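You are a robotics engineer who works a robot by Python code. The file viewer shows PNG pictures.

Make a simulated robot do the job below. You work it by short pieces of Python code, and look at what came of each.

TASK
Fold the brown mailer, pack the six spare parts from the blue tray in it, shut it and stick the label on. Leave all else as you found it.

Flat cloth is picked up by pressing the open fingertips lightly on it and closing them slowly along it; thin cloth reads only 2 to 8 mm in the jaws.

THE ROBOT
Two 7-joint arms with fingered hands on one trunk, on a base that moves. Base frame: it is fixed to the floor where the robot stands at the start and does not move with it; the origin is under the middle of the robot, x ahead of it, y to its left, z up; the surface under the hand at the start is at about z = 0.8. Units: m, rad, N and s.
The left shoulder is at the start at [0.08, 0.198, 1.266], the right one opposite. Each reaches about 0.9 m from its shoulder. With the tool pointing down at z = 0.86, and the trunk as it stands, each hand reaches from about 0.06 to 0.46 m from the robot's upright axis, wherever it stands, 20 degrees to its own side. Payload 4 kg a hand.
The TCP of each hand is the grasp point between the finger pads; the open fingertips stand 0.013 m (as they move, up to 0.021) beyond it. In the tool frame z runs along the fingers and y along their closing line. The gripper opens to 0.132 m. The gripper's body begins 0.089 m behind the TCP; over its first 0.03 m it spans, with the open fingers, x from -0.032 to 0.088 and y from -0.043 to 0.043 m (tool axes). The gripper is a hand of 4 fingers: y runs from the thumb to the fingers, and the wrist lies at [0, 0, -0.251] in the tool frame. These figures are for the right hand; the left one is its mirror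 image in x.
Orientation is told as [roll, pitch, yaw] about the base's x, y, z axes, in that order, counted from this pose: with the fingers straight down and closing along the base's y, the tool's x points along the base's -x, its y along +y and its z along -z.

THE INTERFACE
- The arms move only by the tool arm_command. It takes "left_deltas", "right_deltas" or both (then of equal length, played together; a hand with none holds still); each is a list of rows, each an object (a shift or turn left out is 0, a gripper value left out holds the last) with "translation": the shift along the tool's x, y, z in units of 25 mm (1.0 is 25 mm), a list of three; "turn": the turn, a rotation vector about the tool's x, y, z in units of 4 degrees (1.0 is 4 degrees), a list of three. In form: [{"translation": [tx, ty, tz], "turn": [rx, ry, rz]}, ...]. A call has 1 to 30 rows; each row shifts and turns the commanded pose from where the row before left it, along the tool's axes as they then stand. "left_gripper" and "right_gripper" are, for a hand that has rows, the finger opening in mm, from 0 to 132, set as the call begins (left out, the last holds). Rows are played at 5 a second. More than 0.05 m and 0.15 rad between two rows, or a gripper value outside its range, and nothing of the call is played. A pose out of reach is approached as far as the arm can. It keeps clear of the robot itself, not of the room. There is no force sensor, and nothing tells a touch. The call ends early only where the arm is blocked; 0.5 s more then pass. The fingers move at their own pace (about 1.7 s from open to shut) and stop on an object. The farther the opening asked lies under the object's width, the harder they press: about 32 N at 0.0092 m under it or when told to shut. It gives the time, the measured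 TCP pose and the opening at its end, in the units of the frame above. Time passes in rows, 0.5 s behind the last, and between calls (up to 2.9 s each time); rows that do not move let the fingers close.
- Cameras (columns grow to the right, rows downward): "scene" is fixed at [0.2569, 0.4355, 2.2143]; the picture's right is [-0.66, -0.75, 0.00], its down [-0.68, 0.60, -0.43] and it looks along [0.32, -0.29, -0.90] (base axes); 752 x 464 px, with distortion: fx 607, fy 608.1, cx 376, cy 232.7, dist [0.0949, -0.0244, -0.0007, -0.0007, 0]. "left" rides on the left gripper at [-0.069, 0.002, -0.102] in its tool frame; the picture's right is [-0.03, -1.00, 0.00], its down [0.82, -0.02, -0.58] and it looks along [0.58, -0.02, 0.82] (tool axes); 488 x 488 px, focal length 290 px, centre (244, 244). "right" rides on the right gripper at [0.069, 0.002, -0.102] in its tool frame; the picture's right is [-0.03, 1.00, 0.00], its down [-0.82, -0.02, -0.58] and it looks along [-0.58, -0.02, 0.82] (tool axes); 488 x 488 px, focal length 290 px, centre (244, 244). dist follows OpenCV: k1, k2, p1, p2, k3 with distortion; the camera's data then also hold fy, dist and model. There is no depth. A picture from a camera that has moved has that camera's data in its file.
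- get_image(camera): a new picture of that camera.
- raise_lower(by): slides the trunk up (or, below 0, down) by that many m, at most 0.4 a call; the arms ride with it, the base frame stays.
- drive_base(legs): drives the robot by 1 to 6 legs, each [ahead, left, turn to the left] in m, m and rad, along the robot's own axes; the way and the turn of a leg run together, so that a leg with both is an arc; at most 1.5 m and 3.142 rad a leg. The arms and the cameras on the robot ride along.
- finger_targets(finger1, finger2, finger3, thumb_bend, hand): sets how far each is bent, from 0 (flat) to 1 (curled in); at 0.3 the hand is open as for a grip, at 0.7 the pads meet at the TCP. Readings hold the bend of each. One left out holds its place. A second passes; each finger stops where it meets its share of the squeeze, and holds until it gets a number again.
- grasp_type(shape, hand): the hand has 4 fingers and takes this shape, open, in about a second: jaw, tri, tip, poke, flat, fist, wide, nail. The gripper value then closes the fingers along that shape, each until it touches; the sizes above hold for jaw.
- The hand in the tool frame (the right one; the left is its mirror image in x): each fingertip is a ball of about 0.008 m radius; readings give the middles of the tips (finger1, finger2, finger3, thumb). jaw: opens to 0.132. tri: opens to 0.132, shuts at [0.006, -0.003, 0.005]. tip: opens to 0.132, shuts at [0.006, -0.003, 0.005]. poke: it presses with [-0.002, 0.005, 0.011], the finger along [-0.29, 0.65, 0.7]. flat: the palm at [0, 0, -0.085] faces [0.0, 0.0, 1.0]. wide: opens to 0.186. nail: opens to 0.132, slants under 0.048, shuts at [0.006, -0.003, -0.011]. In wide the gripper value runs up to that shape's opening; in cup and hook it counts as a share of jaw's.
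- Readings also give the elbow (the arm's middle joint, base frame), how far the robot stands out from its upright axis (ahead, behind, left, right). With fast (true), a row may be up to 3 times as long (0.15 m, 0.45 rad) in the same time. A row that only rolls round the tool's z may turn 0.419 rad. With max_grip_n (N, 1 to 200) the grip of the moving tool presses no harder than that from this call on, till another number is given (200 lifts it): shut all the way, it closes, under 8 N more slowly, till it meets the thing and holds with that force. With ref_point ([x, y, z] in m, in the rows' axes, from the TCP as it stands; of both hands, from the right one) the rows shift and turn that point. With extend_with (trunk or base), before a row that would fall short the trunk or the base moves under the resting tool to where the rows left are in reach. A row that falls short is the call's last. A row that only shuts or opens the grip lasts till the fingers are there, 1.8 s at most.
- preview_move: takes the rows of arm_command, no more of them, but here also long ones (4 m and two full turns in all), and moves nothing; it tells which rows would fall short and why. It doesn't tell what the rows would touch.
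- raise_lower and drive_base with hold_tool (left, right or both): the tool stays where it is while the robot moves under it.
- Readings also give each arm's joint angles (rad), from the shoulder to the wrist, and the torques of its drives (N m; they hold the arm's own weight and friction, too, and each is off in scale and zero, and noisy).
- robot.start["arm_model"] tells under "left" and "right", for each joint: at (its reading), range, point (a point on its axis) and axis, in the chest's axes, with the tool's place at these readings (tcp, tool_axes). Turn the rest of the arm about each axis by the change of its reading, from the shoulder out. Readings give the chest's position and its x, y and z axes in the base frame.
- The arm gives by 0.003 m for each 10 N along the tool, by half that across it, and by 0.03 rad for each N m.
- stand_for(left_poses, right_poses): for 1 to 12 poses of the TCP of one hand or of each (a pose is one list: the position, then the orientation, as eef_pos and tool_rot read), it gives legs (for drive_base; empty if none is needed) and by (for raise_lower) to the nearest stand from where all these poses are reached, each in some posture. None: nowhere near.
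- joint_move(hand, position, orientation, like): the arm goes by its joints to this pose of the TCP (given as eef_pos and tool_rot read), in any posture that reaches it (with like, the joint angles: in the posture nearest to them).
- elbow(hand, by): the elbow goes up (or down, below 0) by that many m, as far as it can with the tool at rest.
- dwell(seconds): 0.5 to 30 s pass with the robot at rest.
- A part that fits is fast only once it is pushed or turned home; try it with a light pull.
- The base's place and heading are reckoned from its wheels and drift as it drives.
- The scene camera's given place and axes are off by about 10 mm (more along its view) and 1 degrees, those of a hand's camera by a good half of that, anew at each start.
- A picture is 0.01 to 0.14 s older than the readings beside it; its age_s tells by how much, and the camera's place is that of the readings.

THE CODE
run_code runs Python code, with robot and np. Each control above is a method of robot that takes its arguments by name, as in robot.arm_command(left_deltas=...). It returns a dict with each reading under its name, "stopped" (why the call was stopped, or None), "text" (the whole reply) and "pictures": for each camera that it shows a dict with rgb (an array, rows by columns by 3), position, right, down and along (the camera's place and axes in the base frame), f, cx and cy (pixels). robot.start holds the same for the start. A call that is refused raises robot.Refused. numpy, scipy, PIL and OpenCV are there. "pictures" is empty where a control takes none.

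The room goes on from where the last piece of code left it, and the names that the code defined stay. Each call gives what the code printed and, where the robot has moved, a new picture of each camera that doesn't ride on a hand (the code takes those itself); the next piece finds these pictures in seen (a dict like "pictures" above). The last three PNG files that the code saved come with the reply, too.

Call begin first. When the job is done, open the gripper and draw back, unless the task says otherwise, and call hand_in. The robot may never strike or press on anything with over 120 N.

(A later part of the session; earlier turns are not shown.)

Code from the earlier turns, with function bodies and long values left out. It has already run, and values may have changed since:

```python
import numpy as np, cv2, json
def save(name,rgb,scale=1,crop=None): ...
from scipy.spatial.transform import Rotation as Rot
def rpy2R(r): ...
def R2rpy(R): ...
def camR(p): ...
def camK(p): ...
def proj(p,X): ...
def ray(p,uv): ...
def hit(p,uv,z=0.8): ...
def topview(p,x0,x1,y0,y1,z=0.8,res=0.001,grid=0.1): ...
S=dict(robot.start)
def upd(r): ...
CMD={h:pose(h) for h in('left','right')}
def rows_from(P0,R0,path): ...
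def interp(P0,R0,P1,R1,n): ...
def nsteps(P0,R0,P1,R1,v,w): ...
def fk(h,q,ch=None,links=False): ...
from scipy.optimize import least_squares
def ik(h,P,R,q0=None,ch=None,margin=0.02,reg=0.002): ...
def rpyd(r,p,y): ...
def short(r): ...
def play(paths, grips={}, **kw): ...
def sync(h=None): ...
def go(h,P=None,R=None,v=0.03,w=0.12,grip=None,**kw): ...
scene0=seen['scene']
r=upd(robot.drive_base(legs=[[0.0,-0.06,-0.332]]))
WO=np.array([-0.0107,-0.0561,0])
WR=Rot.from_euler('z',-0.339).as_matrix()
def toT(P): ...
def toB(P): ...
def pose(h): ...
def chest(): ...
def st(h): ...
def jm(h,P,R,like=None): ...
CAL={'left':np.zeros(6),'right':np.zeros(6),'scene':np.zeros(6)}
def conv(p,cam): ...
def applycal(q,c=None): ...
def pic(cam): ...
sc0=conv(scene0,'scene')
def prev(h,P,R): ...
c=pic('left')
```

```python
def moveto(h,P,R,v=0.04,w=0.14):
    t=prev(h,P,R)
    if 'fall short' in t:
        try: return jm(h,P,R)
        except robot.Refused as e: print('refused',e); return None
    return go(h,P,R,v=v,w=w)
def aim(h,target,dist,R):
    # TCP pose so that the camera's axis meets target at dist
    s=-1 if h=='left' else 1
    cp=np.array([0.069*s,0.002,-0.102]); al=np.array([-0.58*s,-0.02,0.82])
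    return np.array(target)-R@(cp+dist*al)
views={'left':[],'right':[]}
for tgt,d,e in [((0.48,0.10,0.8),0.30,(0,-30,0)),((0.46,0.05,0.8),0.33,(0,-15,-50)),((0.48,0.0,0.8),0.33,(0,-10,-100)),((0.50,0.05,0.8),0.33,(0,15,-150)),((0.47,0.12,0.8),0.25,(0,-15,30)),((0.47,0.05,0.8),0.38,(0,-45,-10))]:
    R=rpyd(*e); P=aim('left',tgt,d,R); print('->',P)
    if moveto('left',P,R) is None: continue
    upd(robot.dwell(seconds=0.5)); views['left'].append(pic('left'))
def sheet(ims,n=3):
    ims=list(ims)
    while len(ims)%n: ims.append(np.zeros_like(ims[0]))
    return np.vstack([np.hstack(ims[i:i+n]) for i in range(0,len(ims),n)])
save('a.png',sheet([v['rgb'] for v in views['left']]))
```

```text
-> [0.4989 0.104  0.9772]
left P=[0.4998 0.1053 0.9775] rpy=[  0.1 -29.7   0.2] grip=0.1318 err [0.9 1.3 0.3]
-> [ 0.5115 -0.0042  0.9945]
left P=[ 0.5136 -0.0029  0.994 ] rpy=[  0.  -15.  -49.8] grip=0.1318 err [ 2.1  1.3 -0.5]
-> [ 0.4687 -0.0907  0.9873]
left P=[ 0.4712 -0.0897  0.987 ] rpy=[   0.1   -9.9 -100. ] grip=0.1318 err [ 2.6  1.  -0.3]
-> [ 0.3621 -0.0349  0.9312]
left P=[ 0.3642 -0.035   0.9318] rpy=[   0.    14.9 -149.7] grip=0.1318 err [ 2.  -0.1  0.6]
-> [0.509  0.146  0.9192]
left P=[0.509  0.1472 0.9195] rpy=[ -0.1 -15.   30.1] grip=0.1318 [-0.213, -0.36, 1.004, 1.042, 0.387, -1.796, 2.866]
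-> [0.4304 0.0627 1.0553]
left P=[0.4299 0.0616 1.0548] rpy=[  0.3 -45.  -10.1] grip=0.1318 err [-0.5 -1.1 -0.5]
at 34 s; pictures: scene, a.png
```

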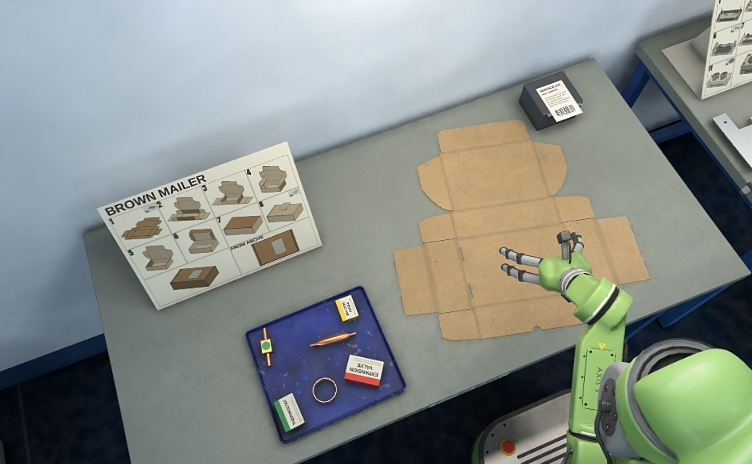

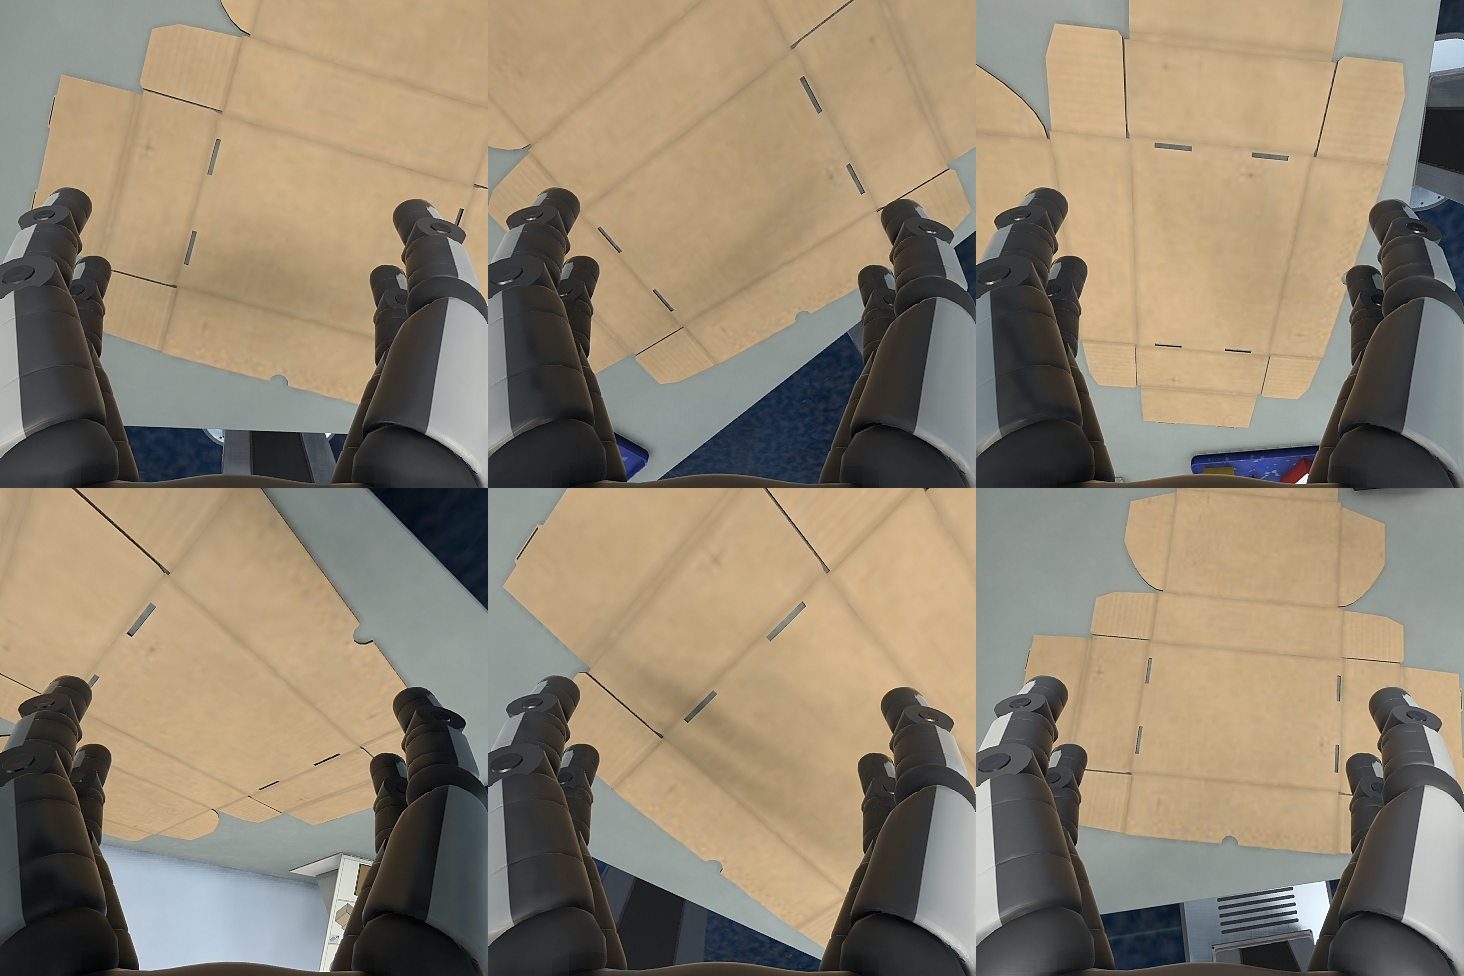

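```python
moveto('left',[0.42,0.33,1.03],rpyd(0,-20,0))
for tgt,d,e in [((0.50,-0.05,0.8),0.33,(0,0,0)),((0.47,-0.08,0.8),0.30,(0,0,45)),((0.47,-0.02,0.8),0.33,(0,10,100)),((0.45,-0.05,0.8),0.33,(0,20,140)),((0.47,-0.10,0.8),0.26,(0,25,-170)),((0.47,-0.03,0.8),0.38,(0,45,170))]:
    R=rpyd(*e); P=aim('right',tgt,d,R); print('->',P)
    if moveto('right',P,R) is None: continue
    upd(robot.dwell(seconds=0.5)); views['right'].append(pic('right'))
save('a.png',sheet([v['rgb'] for v in views['right']]))
```

```text
left P=[0.4195 0.3307 1.0292] rpy=[ -0.2 -20.    0.1] grip=0.1318 err [-0.5  0.7 -0.8]
-> [ 0.3776 -0.0454  0.9686]
right P=[ 0.3778 -0.0435  0.9695] rpy=[-0.2  0.2 -0.2] grip=0.1320 [-0.483, -0.703, 1.436, 1.094, 2.288, 2.316, 1.204]
-> [ 0.3929 -0.1514  0.944 ]
right P=[ 0.392  -0.1516  0.9418] rpy=[-0.1  0.  45.2] grip=0.1320 err [-0.9 -0.1 -2.2]
-> [ 0.4813 -0.1107  0.9873]
right P=[ 0.4808 -0.1116  0.9854] rpy=[-0.4 10.  99.9] grip=0.1320 err [-0.6 -0.9 -1.9]
-> [ 0.491  -0.0904  1.0003]
right P=[ 0.4903 -0.0931  0.9993] rpy=[ -0.3  20.1 140.3] grip=0.1320 err [-0.7 -2.7 -1. ]
-> [ 0.4973 -0.0984  0.9354]
right P=[ 0.4966 -0.101   0.9352] rpy=[   0.2   25.4 -169.8] grip=0.1320 err [-0.7 -2.6 -0.2]
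-> [ 0.4285 -0.0284  1.0553]
right P=[ 0.4256 -0.0313  1.0554] rpy=[ -0.5  45.3 169.9] grip=0.1320 err [-2.9 -3.   0.1]
at 51 s; pictures: scene, a.png
```

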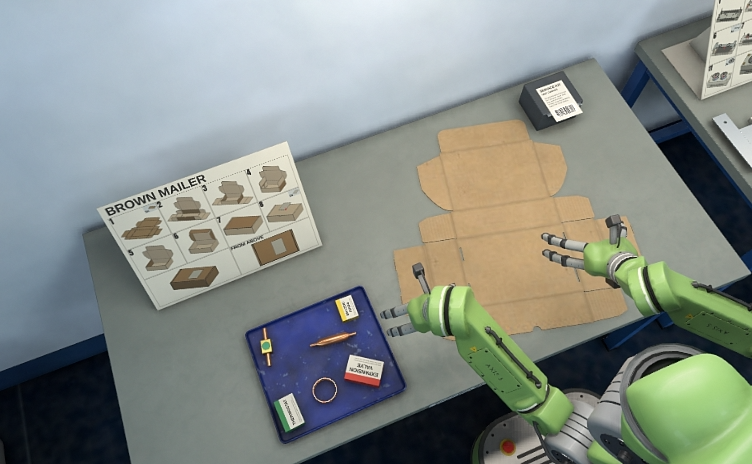

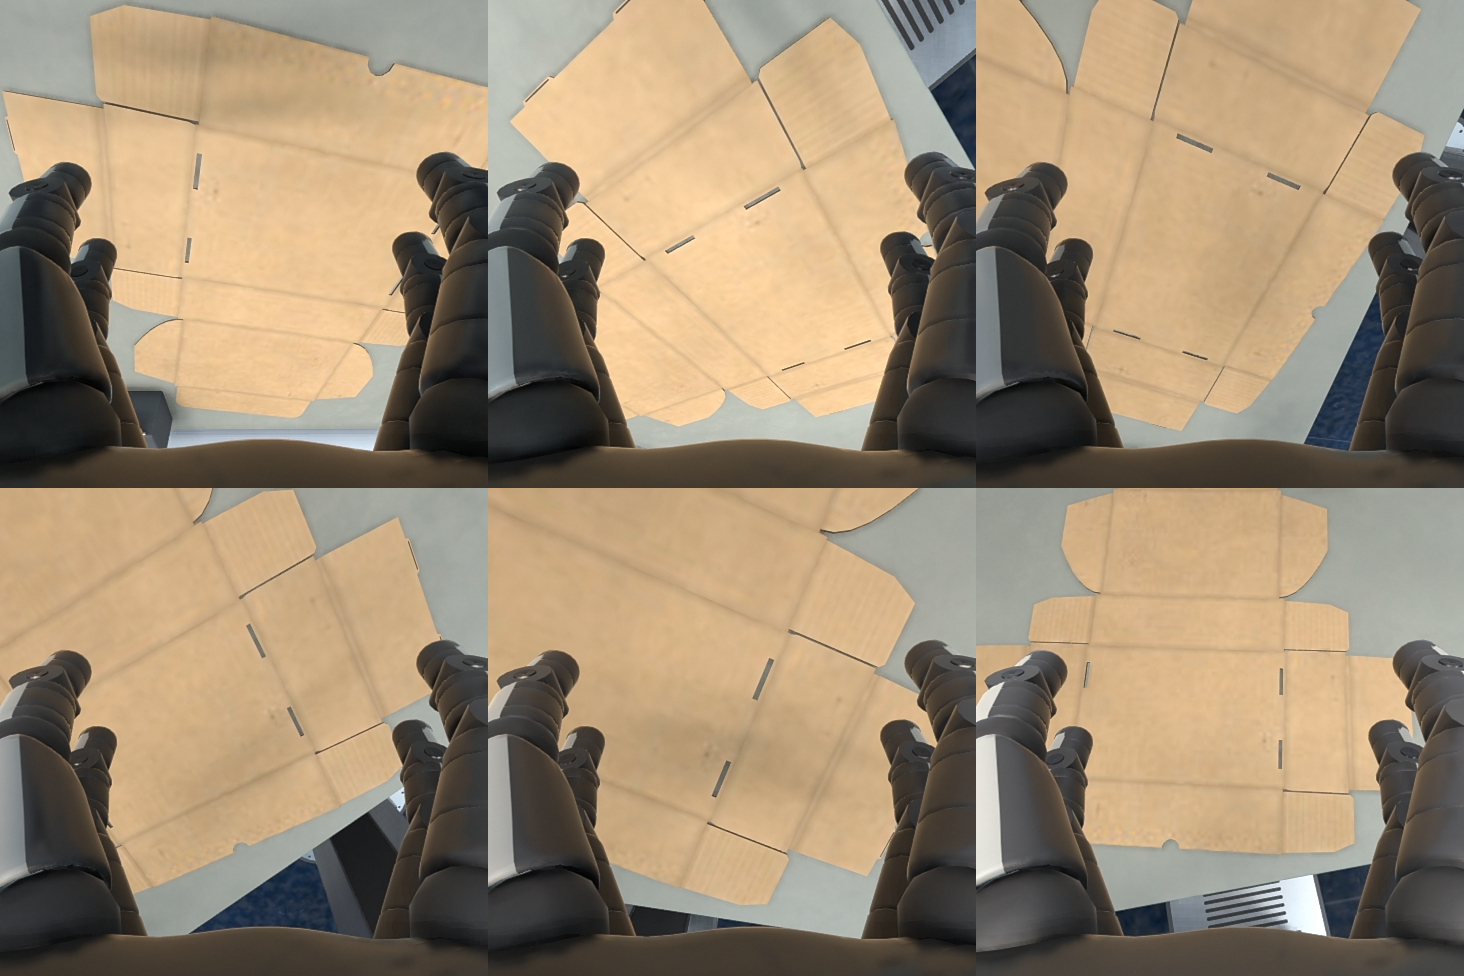

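```python
def patch(p,c,half,z,res=0.0005):
    n=int(round(half/res)); g=np.arange(-n,n+1)*res
    X,Y=np.meshgrid(c[0]-g,c[1]-g,indexing='ij')
    uv=proj(p,np.c_[X.ravel(),Y.ravel(),np.full(X.size,z)]).reshape(X.shape+(2,)).astype(np.float32)
    im=cv2.remap(p['rgb'],uv[...,0],uv[...,1],cv2.INTER_CUBIC)
    H,W=p['rgb'].shape[:2]
    ok=(uv[...,0]>1)&(uv[...,0]<W-2)&(uv[...,1]>1)&(uv[...,1]<H-2)
    if p['cam']!='scene': ok&=cv2.remap(FM[p['cam']],uv[...,0],uv[...,1],cv2.INTER_NEAREST)==0
    return im,ok,X,Y
FM={}
for h in views:
    mx=np.max([v['rgb'].astype(int).sum(2) for v in views[h]],0)
    card=np.any([(v['rgb'][...,0].astype(int)-v['rgb'][...,2]>45)&(v['rgb'][...,0]>150) for v in views[h]],0)
    m=(~card).astype(np.uint8); m[:140]=0
    FM[h]=cv2.dilate(cv2.morphologyEx(m,cv2.MORPH_OPEN,np.ones((5,5))),np.ones((7,7)))
allv=views['left']+views['right']
save('a.png',sheet([topview(v,0.25,0.75,-0.33,0.35,z=0.802,res=0.0015) for v in allv],3))
```

```text
at 51 s; pictures: a.png
```

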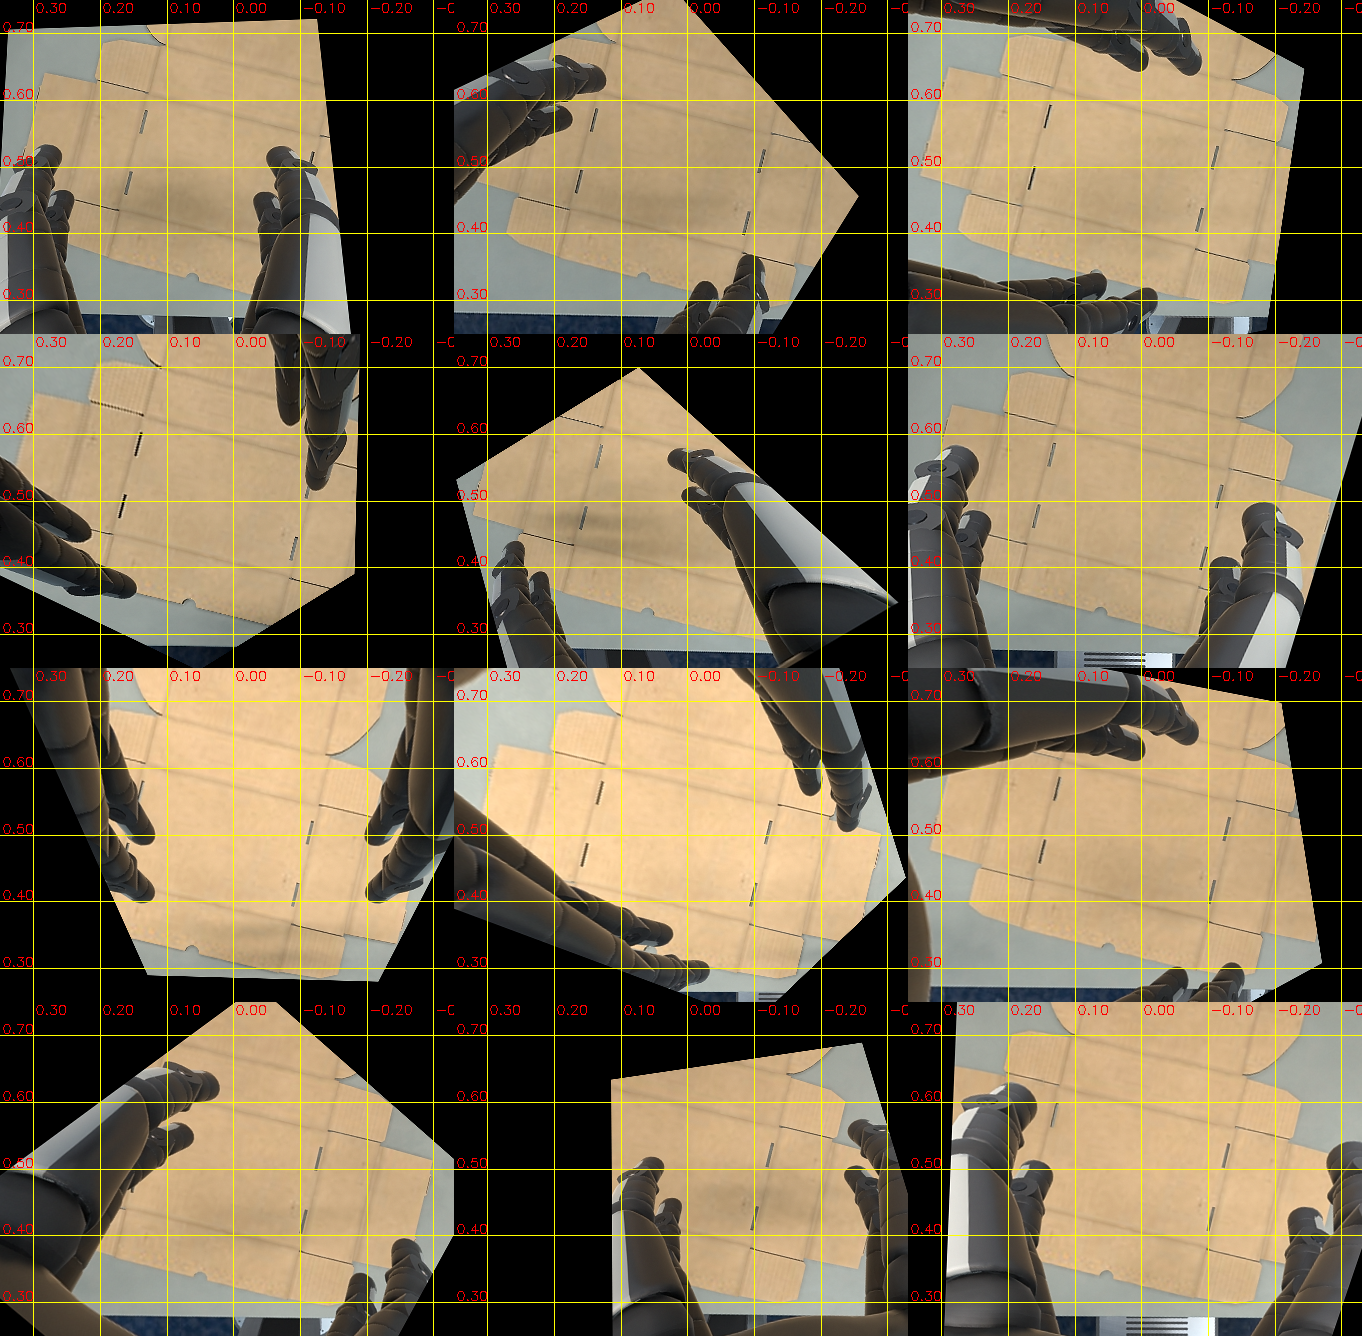

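```python
slots0=np.array([[0.568,0.138],[0.478,0.159],[0.510,-0.115],[0.418,-0.093]])
def cardness(im):
    f=im.astype(float); return (f[...,0]-f[...,2])/(f.sum(2)/3+30)*np.minimum(1,f[...,0]/150)
def find_slot(p,c,z,half=0.045):
    im,ok,X,Y=patch(p,c,half,z)
    k=cardness(im); med=np.median(k[ok]) if ok.any() else 1
    m=((k<0.55*med)&ok).astype(np.uint8)
    n,lab,stt,cen=cv2.connectedComponentsWithStats(m)
    best=None
    for i in range(1,n):
        sel=lab==i; xs=X[sel]; ys=Y[sel]
        L=np.ptp(xs); Wd=np.ptp(ys)
        if 0.030<L<0.046 and Wd<0.02 and sel.sum()>250 and ok[cv2.dilate(sel.astype(np.uint8),np.ones((5,5)))>0].all():
            cc=np.array([xs.mean(),ys.mean(),z])
            if best is None or np.linalg.norm(cc[:2]-c)<np.linalg.norm(best[:2]-c): best=cc
    return best
obs=[]
for i,v in enumerate(allv):
    for j,c in enumerate(slots0):
        b=find_slot(v,c,0.802)
        if b is not None: obs.append((i,j,proj(v,b)[0]))
print(len(obs),[(i,j) for i,j,_ in obs])
def solve(obs,pts0,allv):
    n=len(pts0)
    def res(x):
        cal={'left':x[:6],'right':x[6:12]}; z=x[12]; pts=np.c_[x[13:13+2*n].reshape(n,2),np.full(n,z)]
        dv=x[13+2*n:].reshape(-1,6)
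        vs=[applycal(v,cal[v['cam']]+dv[i]) for i,v in enumerate(allv)]
        r=[(proj(vs[i],pts[j])[0]-uv)/0.4 for i,j,uv in obs]
        pr=np.r_[x[:3]/0.005,x[3:6]/0.01,x[6:9]/0.005,x[9:12]/0.01]
        return np.r_[np.ravel(r),pr,(dv/np.array([.0006]*3+[.003]*3)).ravel()]
    x0=np.r_[CAL['left'],CAL['right'],0.802,np.ravel(pts0),np.zeros(6*len(allv))]
    s=least_squares(res,x0,loss='soft_l1',x_scale=0.001)
    cov=np.linalg.inv(s.jac.T@s.jac)
    print('rms px',np.sqrt(np.mean(s.fun[:2*len(obs)]**2))*0.4,'z',s.x[12],'+-',np.sqrt(cov[12,12]))
    print(s.x[:6],s.x[6:12]); print(s.x[13:13+2*n].reshape(n,2)); print(np.abs(s.x[13+2*n:].reshape(-1,6)).max(0))
    return s
s=solve(obs,slots0,allv)
```

```text
33 [(0, 0), (0, 1), (1, 0), (1, 1), (1, 2), (1, 3), (2, 0), (2, 1), (2, 2), (2, 3), (3, 0), (3, 1), (3, 3), (4, 0), (4, 1), (5, 0), (5, 1), (5, 2), (5, 3), (6, 2), (6, 3), (7, 2), (7, 3), (8, 0), (8, 2), (8, 3), (9, 2), (9, 3), (10, 2), (10, 3), (11, 0), (11, 2), (11, 3)]
rms px 0.11495182534882264 z 0.8031071268529413 +- 0.001955793818103496
[ 0.0024 -0.0072 -0.0104 -0.0036 -0.0058 -0.0019] [-0.0033  0.0077 -0.0006  0.0004 -0.0048  0.0046]
[[ 0.5764  0.1367]
 [ 0.4816  0.1603]
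 [ 0.5128 -0.1194]
 [ 0.4183 -0.0963]]
[0.0003 0.0002 0.0003 0.0023 0.002  0.0024]
at 51 s; pictures: none, as the robot has not moved
```

```python
CAL['left']=s.x[:6].copy(); CAL['right']=s.x[6:12].copy()
dv=s.x[21:].reshape(-1,6); vv=[applycal(v,CAL[v['cam']]+dv[i]) for i,v in enumerate(allv)]
sl=s.x[13:21].reshape(4,2); ZC=s.x[12]
c0=sl.mean(0); dy=(sl[0]+sl[1]-sl[2]-sl[3])/2; th=np.arctan2(-dy[0],dy[1]); print(c0,np.degrees(th),np.linalg.norm(dy))
def Rz(a): return Rot.from_euler('z',a).as_matrix()
def mosaic(vs,c0,th,xr,yr,z,res=0.0005,grid=0.05):
    xs=np.arange(xr[1],xr[0],-res); ys=np.arange(yr[1],yr[0],-res)
    X,Y=np.meshgrid(xs,ys,indexing='ij'); W=np.c_[X.ravel(),Y.ravel(),np.zeros(X.size)]@Rz(th).T+np.r_[c0[:2],z]
    acc=np.zeros(X.shape+(3,)); ws=np.zeros(X.shape)+1e-12
    for p in vs:
        uv=proj(p,W).reshape(X.shape+(2,)).astype(np.float32); im=cv2.remap(p['rgb'],uv[...,0],uv[...,1],cv2.INTER_CUBIC)
        H_,W_=p['rgb'].shape[:2]
        ok=(uv[...,0]>1)&(uv[...,0]<W_-2)&(uv[...,1]>1)&(uv[...,1]<H_-2)
        if p['cam']!='scene' and len(vs)>1: ok&=cv2.remap(FM[p['cam']],uv[...,0],uv[...,1],cv2.INTER_NEAREST)==0
        d=np.linalg.norm(W-p['position'],axis=1).reshape(X.shape); w=ok*(0.3/d)**8
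        acc+=im*w[...,None]; ws+=w
    im=(acc/ws[...,None]).astype(np.uint8)
    if grid:
        ov=im.copy()
        for x in np.arange(np.ceil(xr[0]/grid)*grid,xr[1],grid):
            r=int(round((xr[1]-x)/res)); cv2.line(ov,(0,r),(im.shape[1],r),(0,0,255),1); cv2.putText(im,'%.0f'%(x*1000),(2,r-2),0,0.45,(255,0,0),1)
        for y in np.arange(np.ceil(yr[0]/grid)*grid,yr[1],grid):
            c=int(round((yr[1]-y)/res)); cv2.line(ov,(c,0),(c,im.shape[0]),(0,0,255),1); cv2.putText(im,'%.0f'%(y*1000),(c+2,12),0,0.45,(255,0,0),1)
        im=cv2.addWeighted(im,0.75,ov,0.25,0)
    return im
save('a.png',mosaic(vv,c0,th,(-0.2,0.45),(-0.325,0.325),ZC))
```

```text
[0.4973 0.0203] -13.906534328891427 0.2640835780139852
at 51 s; pictures: a.png
```

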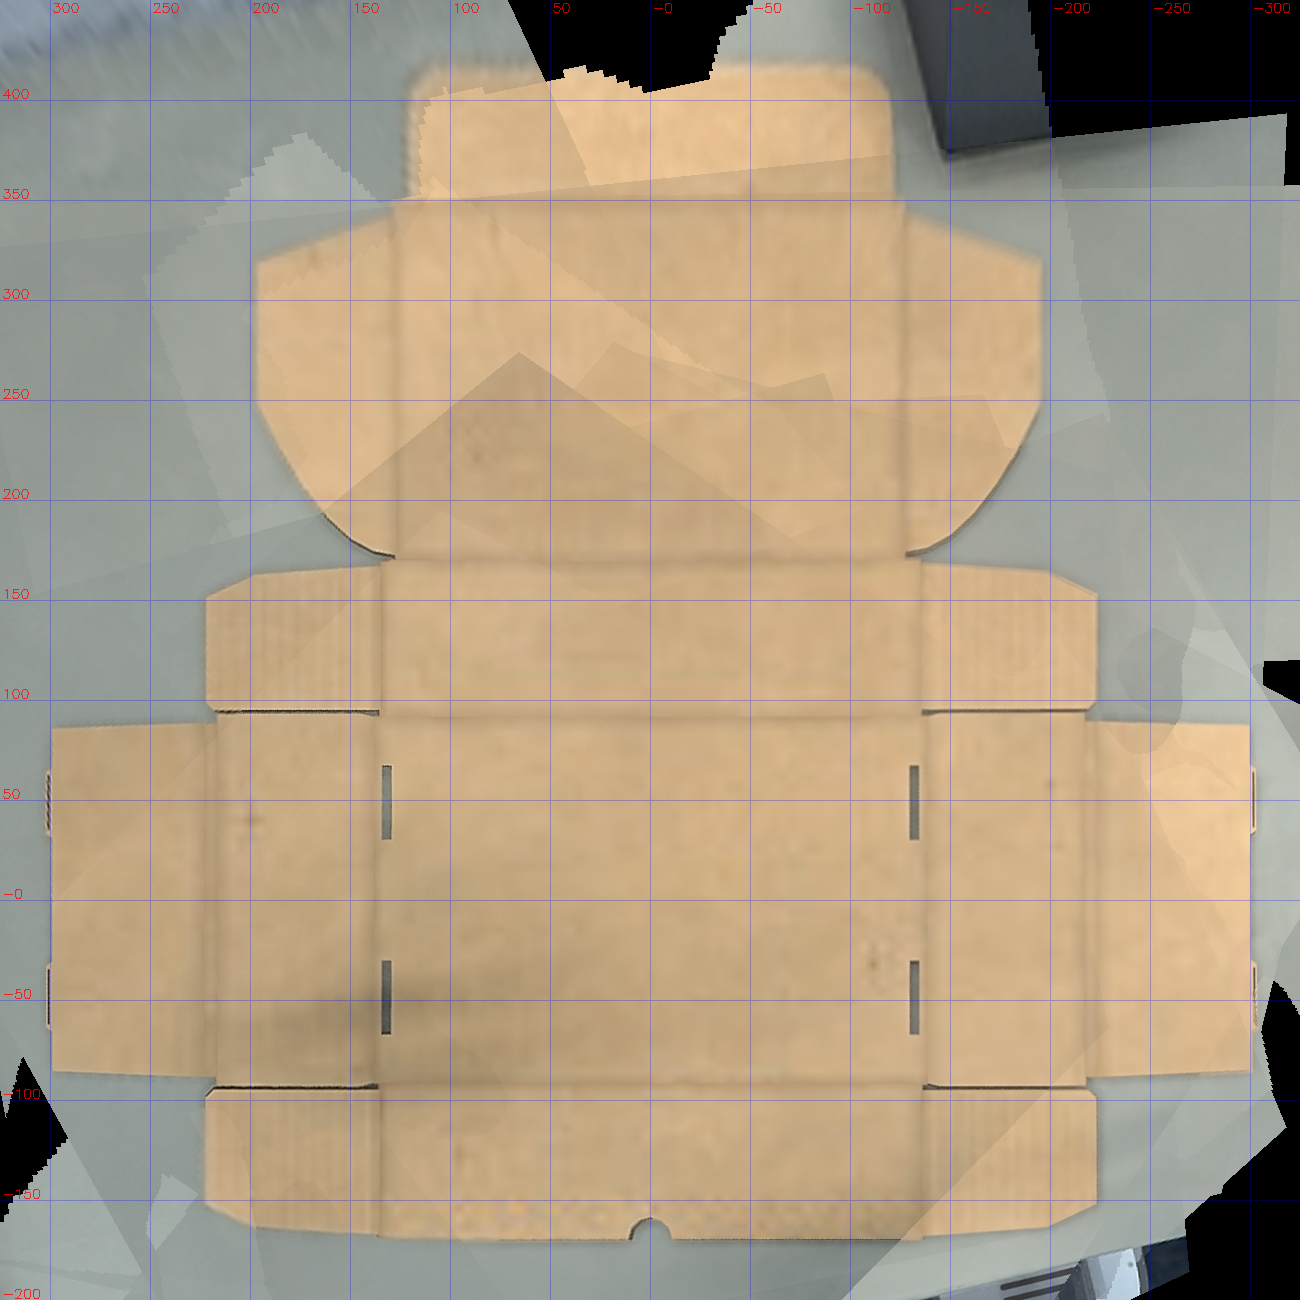

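```python
BL0=(c0.copy(),th)
moveto('right',[0.47,-0.08,0.98],rpyd(0,0,90))
R=rpyd(0,-105,0); R=Rz(np.radians(-90))@R
R=Rz(np.radians(-75))@rpyd(0,-80,0)
P=aim('left',[0.47,-0.08,1.0],0.27,R); print(P, ik('left',P,R))
moveto('left',P,R)
ims=[]
for sh in['jaw','nail','poke','flat','tip','fist']:
    r=upd(robot.grasp_type(shape=sh,hand='right')); print(sh,S['right_bend'],S['right_fingertips'],S['right_grip_width'])
    ims.append(pic('left')['rgb'])
save('a.png',sheet(ims))
```

```text
right P=[ 0.4698 -0.0808  0.9779] rpy=[-0.  -0.2 90.1] grip=0.1320 err [-0.2 -0.8 -2.1]
[0.4468 0.0198 1.107 ] (array([ 0.2019, -0.4815,  0.7718,  1.5388,  1.992 , -1.8931,  0.8721]), np.float64(7.193419788753068e-08), np.float64(1.708934447124362e-07))
STOPPED: stopped in row 3 (left hand): the arm was blocked (arm near the robot's body); the commanded pose is now the measured one
  !! stopped in row 3 (left hand): the arm was blocked (arm near the robot's body); the commanded pose is now the measured one
left P=[0.4231 0.2967 1.0378] rpy=[ -4.1 -25.4  -5.9] grip=0.1318 err [-23.7 276.9 -69.2]
jaw [0.3, 0.3, 0.3, 0.3] [[0.0179, 0.0748, 0.0056], [-0.0178, 0.0739, 0.0049], [-0.0181, -0.0737, 0.0044], [0.0183, -0.0745, 0.0047]] 0.132
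nail [0.3, 0.3, 0.3, 0.3] [[0.0179, 0.0748, 0.0056], [-0.0178, 0.0739, 0.0049], [-0.0181, -0.0737, 0.0044], [0.0183, -0.0745, 0.0047]] 0.132
poke [0.8, 0.8, 0.8, 0.3] [[0.0174, 0.01, -0.0315], [-0.0175, 0.0103, -0.031], [-0.0179, -0.0094, -0.0311], [0.0013, 0.003, 0.0064]] 0.0
flat [0.59, 0.64, 0.64, 0.3] [[0.0177, 0.0188, 0.0157], [-0.0185, 0.0098, 0.0141], [-0.0177, -0.0099, 0.0142], [0.0081, 0.0234, 0.0004]] 0.0
tip [0.31, 0.31, 0.31, 0.31] [[0.0182, 0.0725, 0.0057], [-0.0183, 0.0727, 0.0059], [-0.0178, -0.0727, 0.0053], [0.0175, -0.0678, 0.009]] 0.1315
fist [0.71, 0.71, 0.71, 0.73] [[0.0182, 0.0011, 0.0081], [-0.0179, 0.0041, 0.0064], [-0.0178, -0.0037, 0.0064], [0.0185, -0.005, 0.0024]] 0.0
at 62 s; pictures: scene, a.png
```

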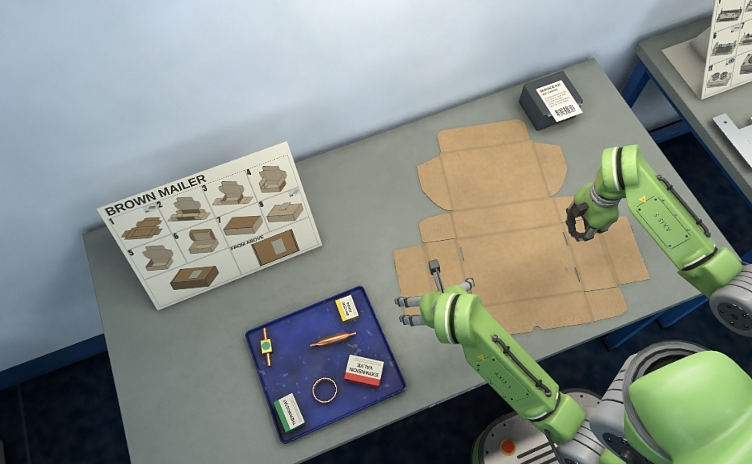

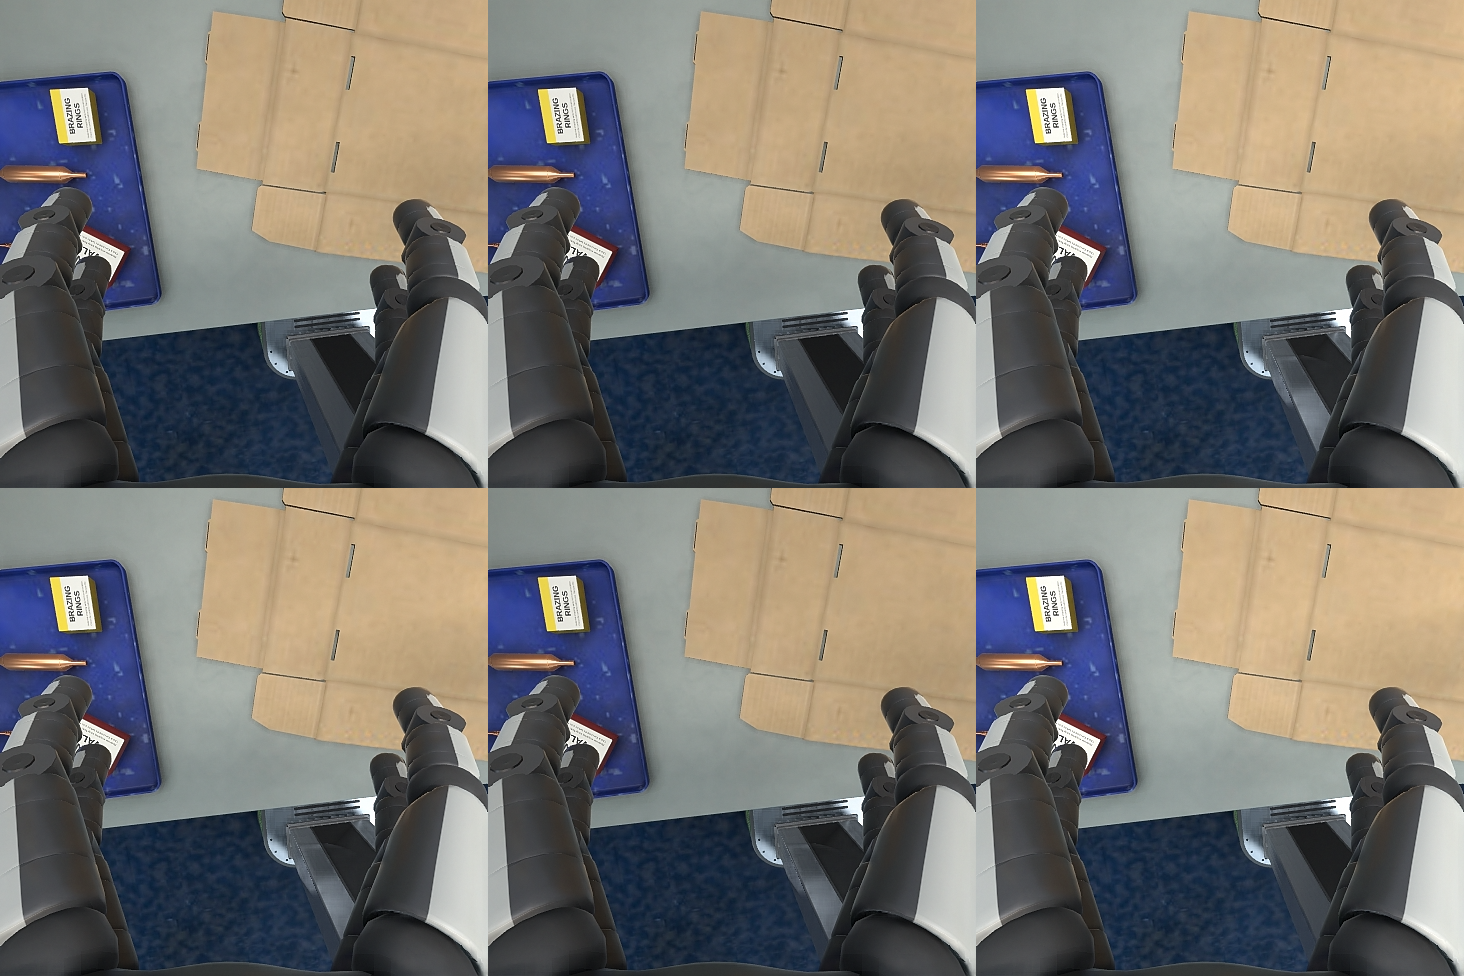

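```python
print(S['left_joint angles'],toT(S['left_elbow']))
r=upd(robot.grasp_type(shape='jaw',hand='right'))
r=upd(robot.elbow(hand='left',by=0.05)); print(r['text'][:100],S['left_joint angles'],toT(S['left_elbow'])); sync()
R=Rz(np.radians(-70))@rpyd(0,-65,0)
P=aim('left',[0.47,-0.08,0.99],0.29,R); print(P, ik('left',P,R))
moveto('left',P,R)
save('a.png',pic('left')['rgb'],2)
```

```text
[0.504, -0.73, 1.117, 1.702, 1.068, -2.166, 1.813] [0.0679 0.188  1.1455]
clock: 63.1
left_eef_pos: [0.486, 0.0828, 1.039]
left_tool_rot: [-0.072, -0.444, -0.442]
left_grip_w [0.504, -0.73, 1.117, 1.702, 1.068, -2.166, 1.813] [0.0679 0.188  1.1455]
[ 0.4458 -0.0024  1.1373] (array([ 0.0547, -0.5855,  0.9615,  1.6921,  1.6447, -1.8701,  1.167 ]), np.float64(8.910500341097408e-05), np.float64(0.000264779159263623))
STOPPED: stopped in row 2 (left hand): the arm was blocked (arm near the robot's body); the commanded pose is now the measured one
  !! stopped in row 2 (left hand): the arm was blocked (arm near the robot's body); the commanded pose is now the measured one
left P=[0.4226 0.2962 1.0389] rpy=[ -4.2 -25.6  -5.8] grip=0.1318 err [-23.3 298.6 -98.4]
at 64 s; pictures: scene, a.png
```

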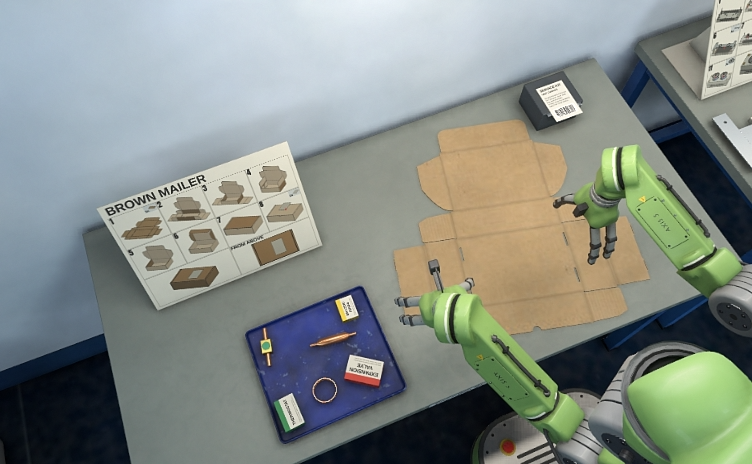

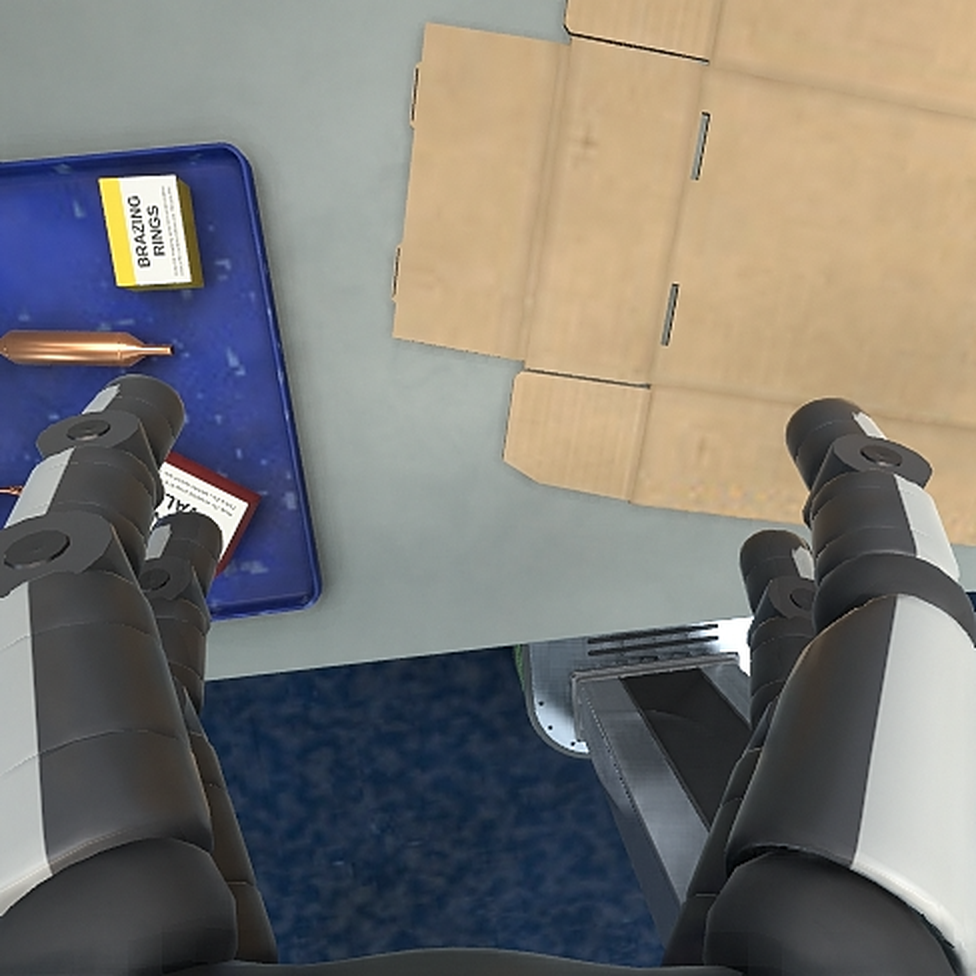

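```python
go('left',[0.55,0.28,1.03],rpyd(0,-35,-10)); print(S['left_joint angles'])
go('right',[0.53,-0.10,0.93],rpyd(0,0,90)); print(S['right_joint angles'])
R=Rz(np.radians(-75))@rpyd(0,-70,0)
P=aim('left',[0.53,-0.10,0.96],0.28,R); print(P, ik('left',P,R))
moveto('left',P,R); print(S['left_joint angles'])
save('a.png',pic('left')['rgb'],2)
```

```text
left P=[0.5502 0.2785 1.0305] rpy=[  0.2 -34.8 -10. ] grip=0.1318 err [ 0.2 -1.5  0.5]
[0.321, -0.408, 0.958, 1.484, 0.831, -1.789, 1.686]
right P=[ 0.5295 -0.1002  0.9317] rpy=[ 0.1 -0.1 90.1] grip=0.1319 err [-0.5 -0.2  1.7]
[-0.218, -0.031, 0.951, 0.806, 2.402, 2.143, -0.525]
[ 0.5107 -0.0141  1.0914] (array([ 0.0445, -0.2878,  0.7952,  1.3605,  1.7243, -1.7813,  0.9085]), np.float64(8.3507325604442e-07), np.float64(1.7445699895715012e-07))
left P=[ 0.5112 -0.0161  1.0915] rpy=[  0.2 -70.1 -75.2] grip=0.1318 err [ 0.4 -2.   0.1]
[0.045, -0.298, 0.812, 1.353, 1.728, -1.78, 0.902]
at 70 s; pictures: scene, a.png
```

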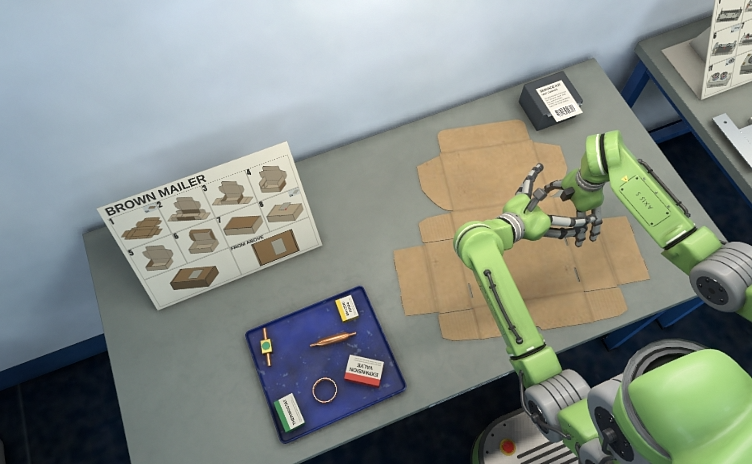

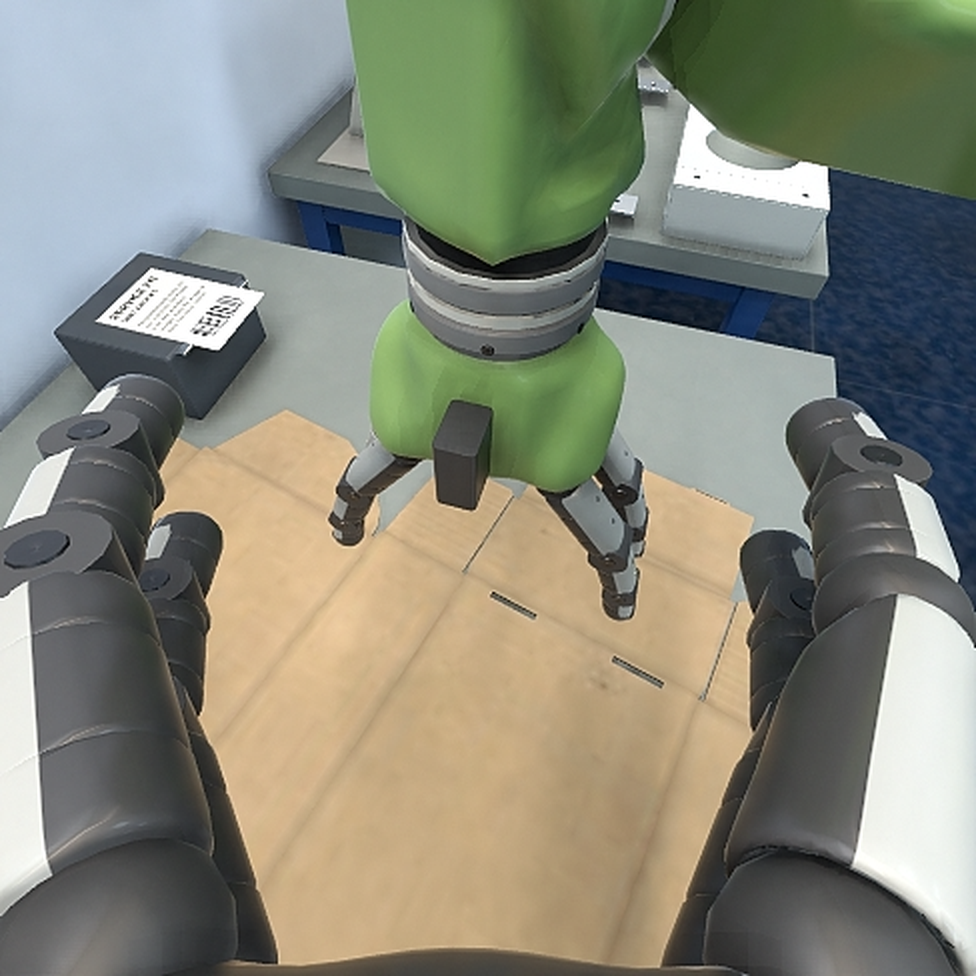

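```python
go('right',[0.53,-0.13,0.99],rpyd(0,0,90))
R=Rz(np.radians(-80))@rpyd(0,-100,0)
P=aim('left',[0.53,-0.13,1.02],0.27,R); print(P, ik('left',P,R))
moveto('left',P,R)
ims=[pic('left')['rgb']]
go('right',None,rpyd(0,0,135)); ims.append(pic('left')['rgb'])
go('right',None,rpyd(0,0,180)); ims.append(pic('left')['rgb'])
go('right',None,rpyd(0,0,100))
def grip(h,g,n=1,**kw):
    r=play({h:[CMD[h]]*n},{h:g},**kw); return r
upd(robot.grasp_type(shape='nail',hand='right'))
for g in(48,25,0):
    grip('right',g,5); print(g,S['right_bend'],S['right_fingertips'],S['right_grip_width']); ims.append(pic('left')['rgb'])
save('a.png',sheet(ims))
```

```text
right P=[ 0.528  -0.1302  0.9905] rpy=[ 0.1 -0.2 90.2] grip=0.1319 err [-2.  -0.2  0.5]
[0.5103 0.0014 1.0855] (array([ 0.1273, -0.0957,  0.5291,  1.0353,  2.3438, -1.8701,  0.4867]), np.float64(1.9157803734736453e-07), np.float64(3.8402938652972183e-07))
left P=[ 0.5124 -0.0002  1.085 ] rpy=[179.4 -80.3 100.7] grip=0.1318 err [ 2.1 -1.6 -0.5]
right P=[ 0.5306 -0.1292  0.9911] rpy=[  0.2   0.  135.3] grip=0.1319 err [0.6 0.8 1.1]
right P=[ 0.5295 -0.129   0.991 ] rpy=[  -0.2   -0.2 -179.6] grip=0.1319 err [-0.5  1.   1. ]
right P=[ 0.5312 -0.1288  0.9907] rpy=[ -0.1   0.1 100. ] grip=0.1319 err [1.2 1.2 0.7]
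48 [0.59, 0.59, 0.59, 0.42] [[0.0181, 0.032, -0.0107], [-0.0183, 0.0316, -0.0112], [-0.0176, -0.0318, -0.011], [0.0175, -0.0328, -0.0105]] 0.0484
25 [0.68, 0.68, 0.68, 0.52] [[0.0183, 0.0198, -0.0112], [-0.0178, 0.0206, -0.0112], [-0.0182, -0.0212, -0.011], [0.0182, -0.0213, -0.0108]] 0.0244
0 [0.77, 0.76, 0.76, 0.87] [[0.0175, 0.0047, -0.0113], [-0.0177, 0.0046, -0.011], [-0.0174, -0.0053, -0.0114], [0.0173, -0.0048, -0.0122]] 0.0001
at 87 s; pictures: scene, a.png
```

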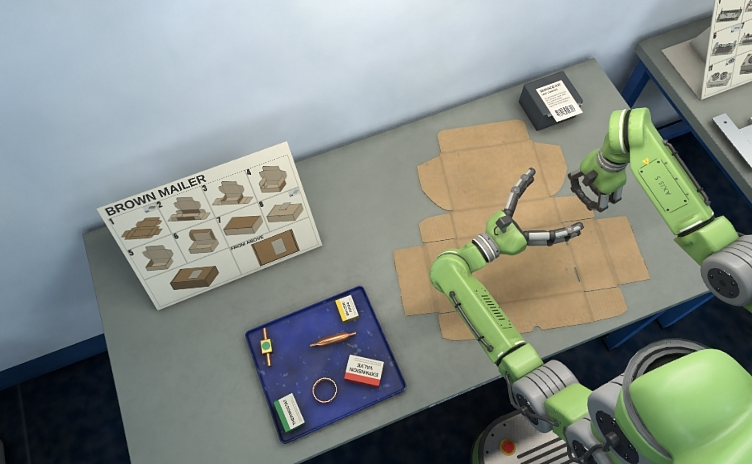

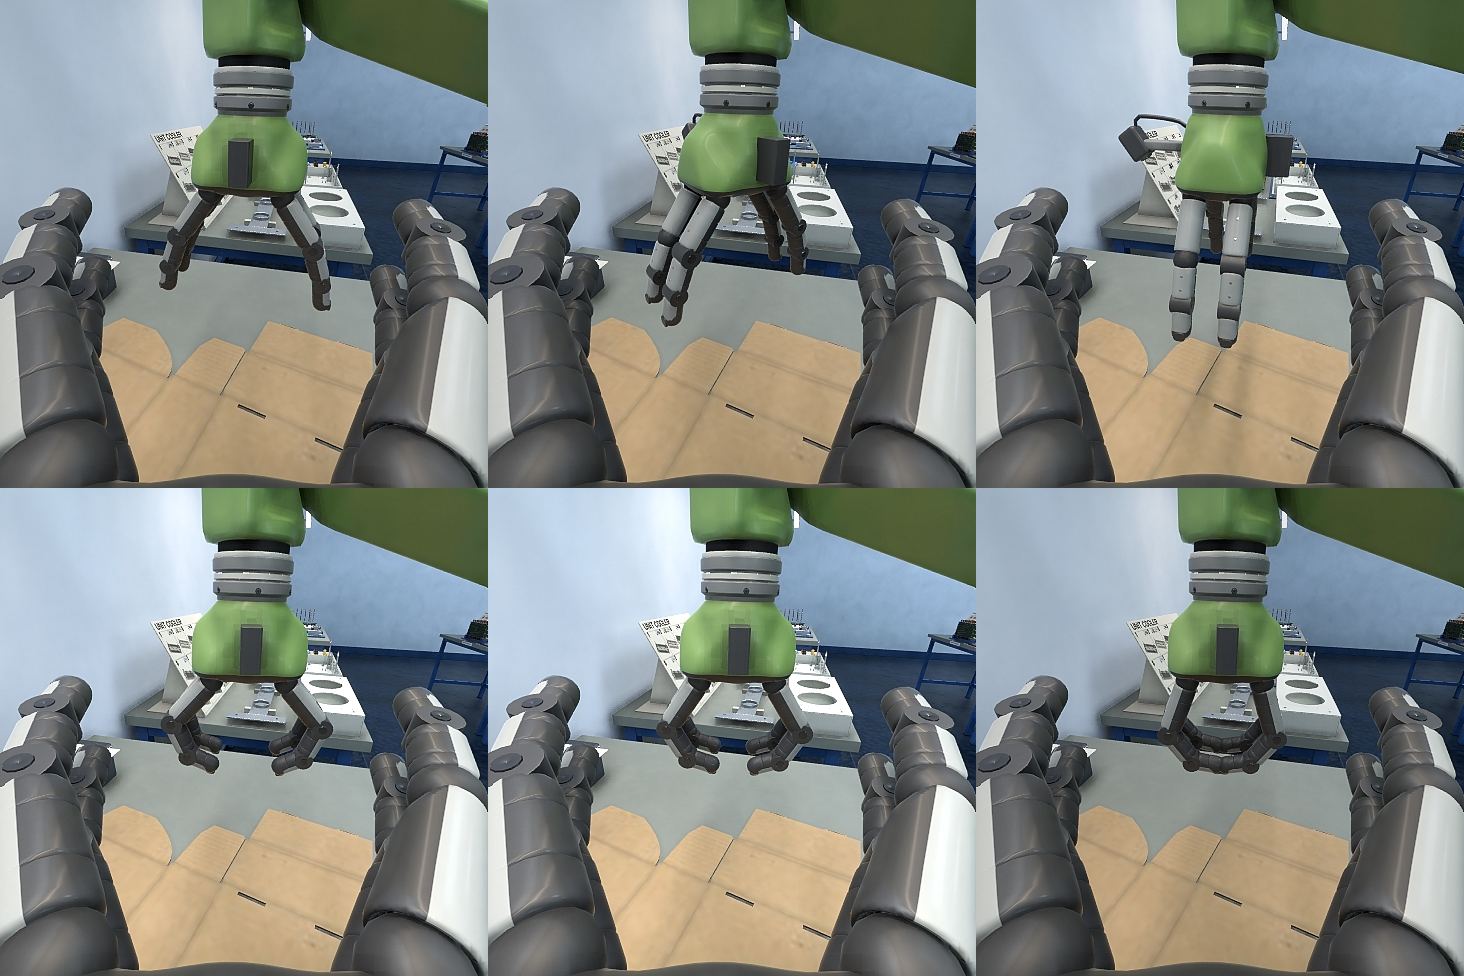

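```python
ims=[]
grip('right',40,5); c=pic('right'); ims.append(cv2.resize(c['rgb'][130:330,100:400],None,fx=4,fy=4,interpolation=cv2.INTER_CUBIC))
c=pic('left'); ims.append(cv2.resize(c['rgb'][200:300,175:325],None,fx=8,fy=8,interpolation=cv2.INTER_CUBIC))
save('a.png',np.vstack(ims))
upd(robot.grasp_type(shape='jaw',hand='right')); 
ims=[]
for b in(0,0.15,0.3,0.45,0.6,0.7,0.85,1.0):
    upd(robot.finger_targets(finger1=b,finger2=b,finger3=0.1,thumb_bend=0.1,hand='right')); upd(robot.dwell(seconds=0.5)); print(b,S['right_bend'],S['right_fingertips']); ims.append(pic('left')['rgb'][100:400,90:400])
save('b.png',sheet(ims,4),1.2)
```

```text
0 [0.0, 0.0, 0.09, 0.1] [[0.0178, 0.103, -0.0129], [-0.0179, 0.1035, -0.0129], [-0.0178, -0.0957, -0.0059], [0.0187, -0.0929, -0.0058]]
0.15 [0.15, 0.14, 0.09, 0.1] [[0.0179, 0.0904, -0.0028], [-0.018, 0.0894, -0.0025], [-0.0178, -0.0957, -0.0059], [0.0187, -0.0929, -0.0058]]
0.3 [0.3, 0.3, 0.09, 0.1] [[0.0186, 0.0739, 0.005], [-0.0178, 0.0736, 0.0048], [-0.0178, -0.0957, -0.0059], [0.0187, -0.0929, -0.0058]]
0.45 [0.45, 0.45, 0.09, 0.27] [[0.0188, 0.0499, 0.006], [-0.0177, 0.0491, 0.0049], [-0.0178, -0.0957, -0.0059], [0.0187, -0.0929, -0.0058]]
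0.6 [0.6, 0.6, 0.09, 0.27] [[0.0184, 0.024, 0.0058], [-0.0181, 0.0247, 0.0058], [-0.0178, -0.0957, -0.0059], [0.0195, -0.0955, -0.0064]]
0.7 [0.7, 0.7, 0.09, 0.3] [[0.0183, 0.008, 0.0039], [-0.0176, 0.008, 0.0056], [-0.0178, -0.0957, -0.0059], [0.0193, -0.0972, -0.0084]]
0.85 [0.85, 0.85, 0.09, 0.19] [[0.0176, -0.0143, -0.0154], [-0.0181, -0.0136, -0.0162], [-0.0178, -0.0957, -0.0059], [0.0196, -0.0946, -0.0058]]
1.0 [1.0, 1.0, 0.09, 0.06] [[0.0176, -0.0216, -0.0443], [-0.0184, -0.0217, -0.0441], [-0.0178, -0.0957, -0.0059], [0.0191, -0.0938, -0.0071]]
at 102 s; pictures: scene, a.png, b.png
```

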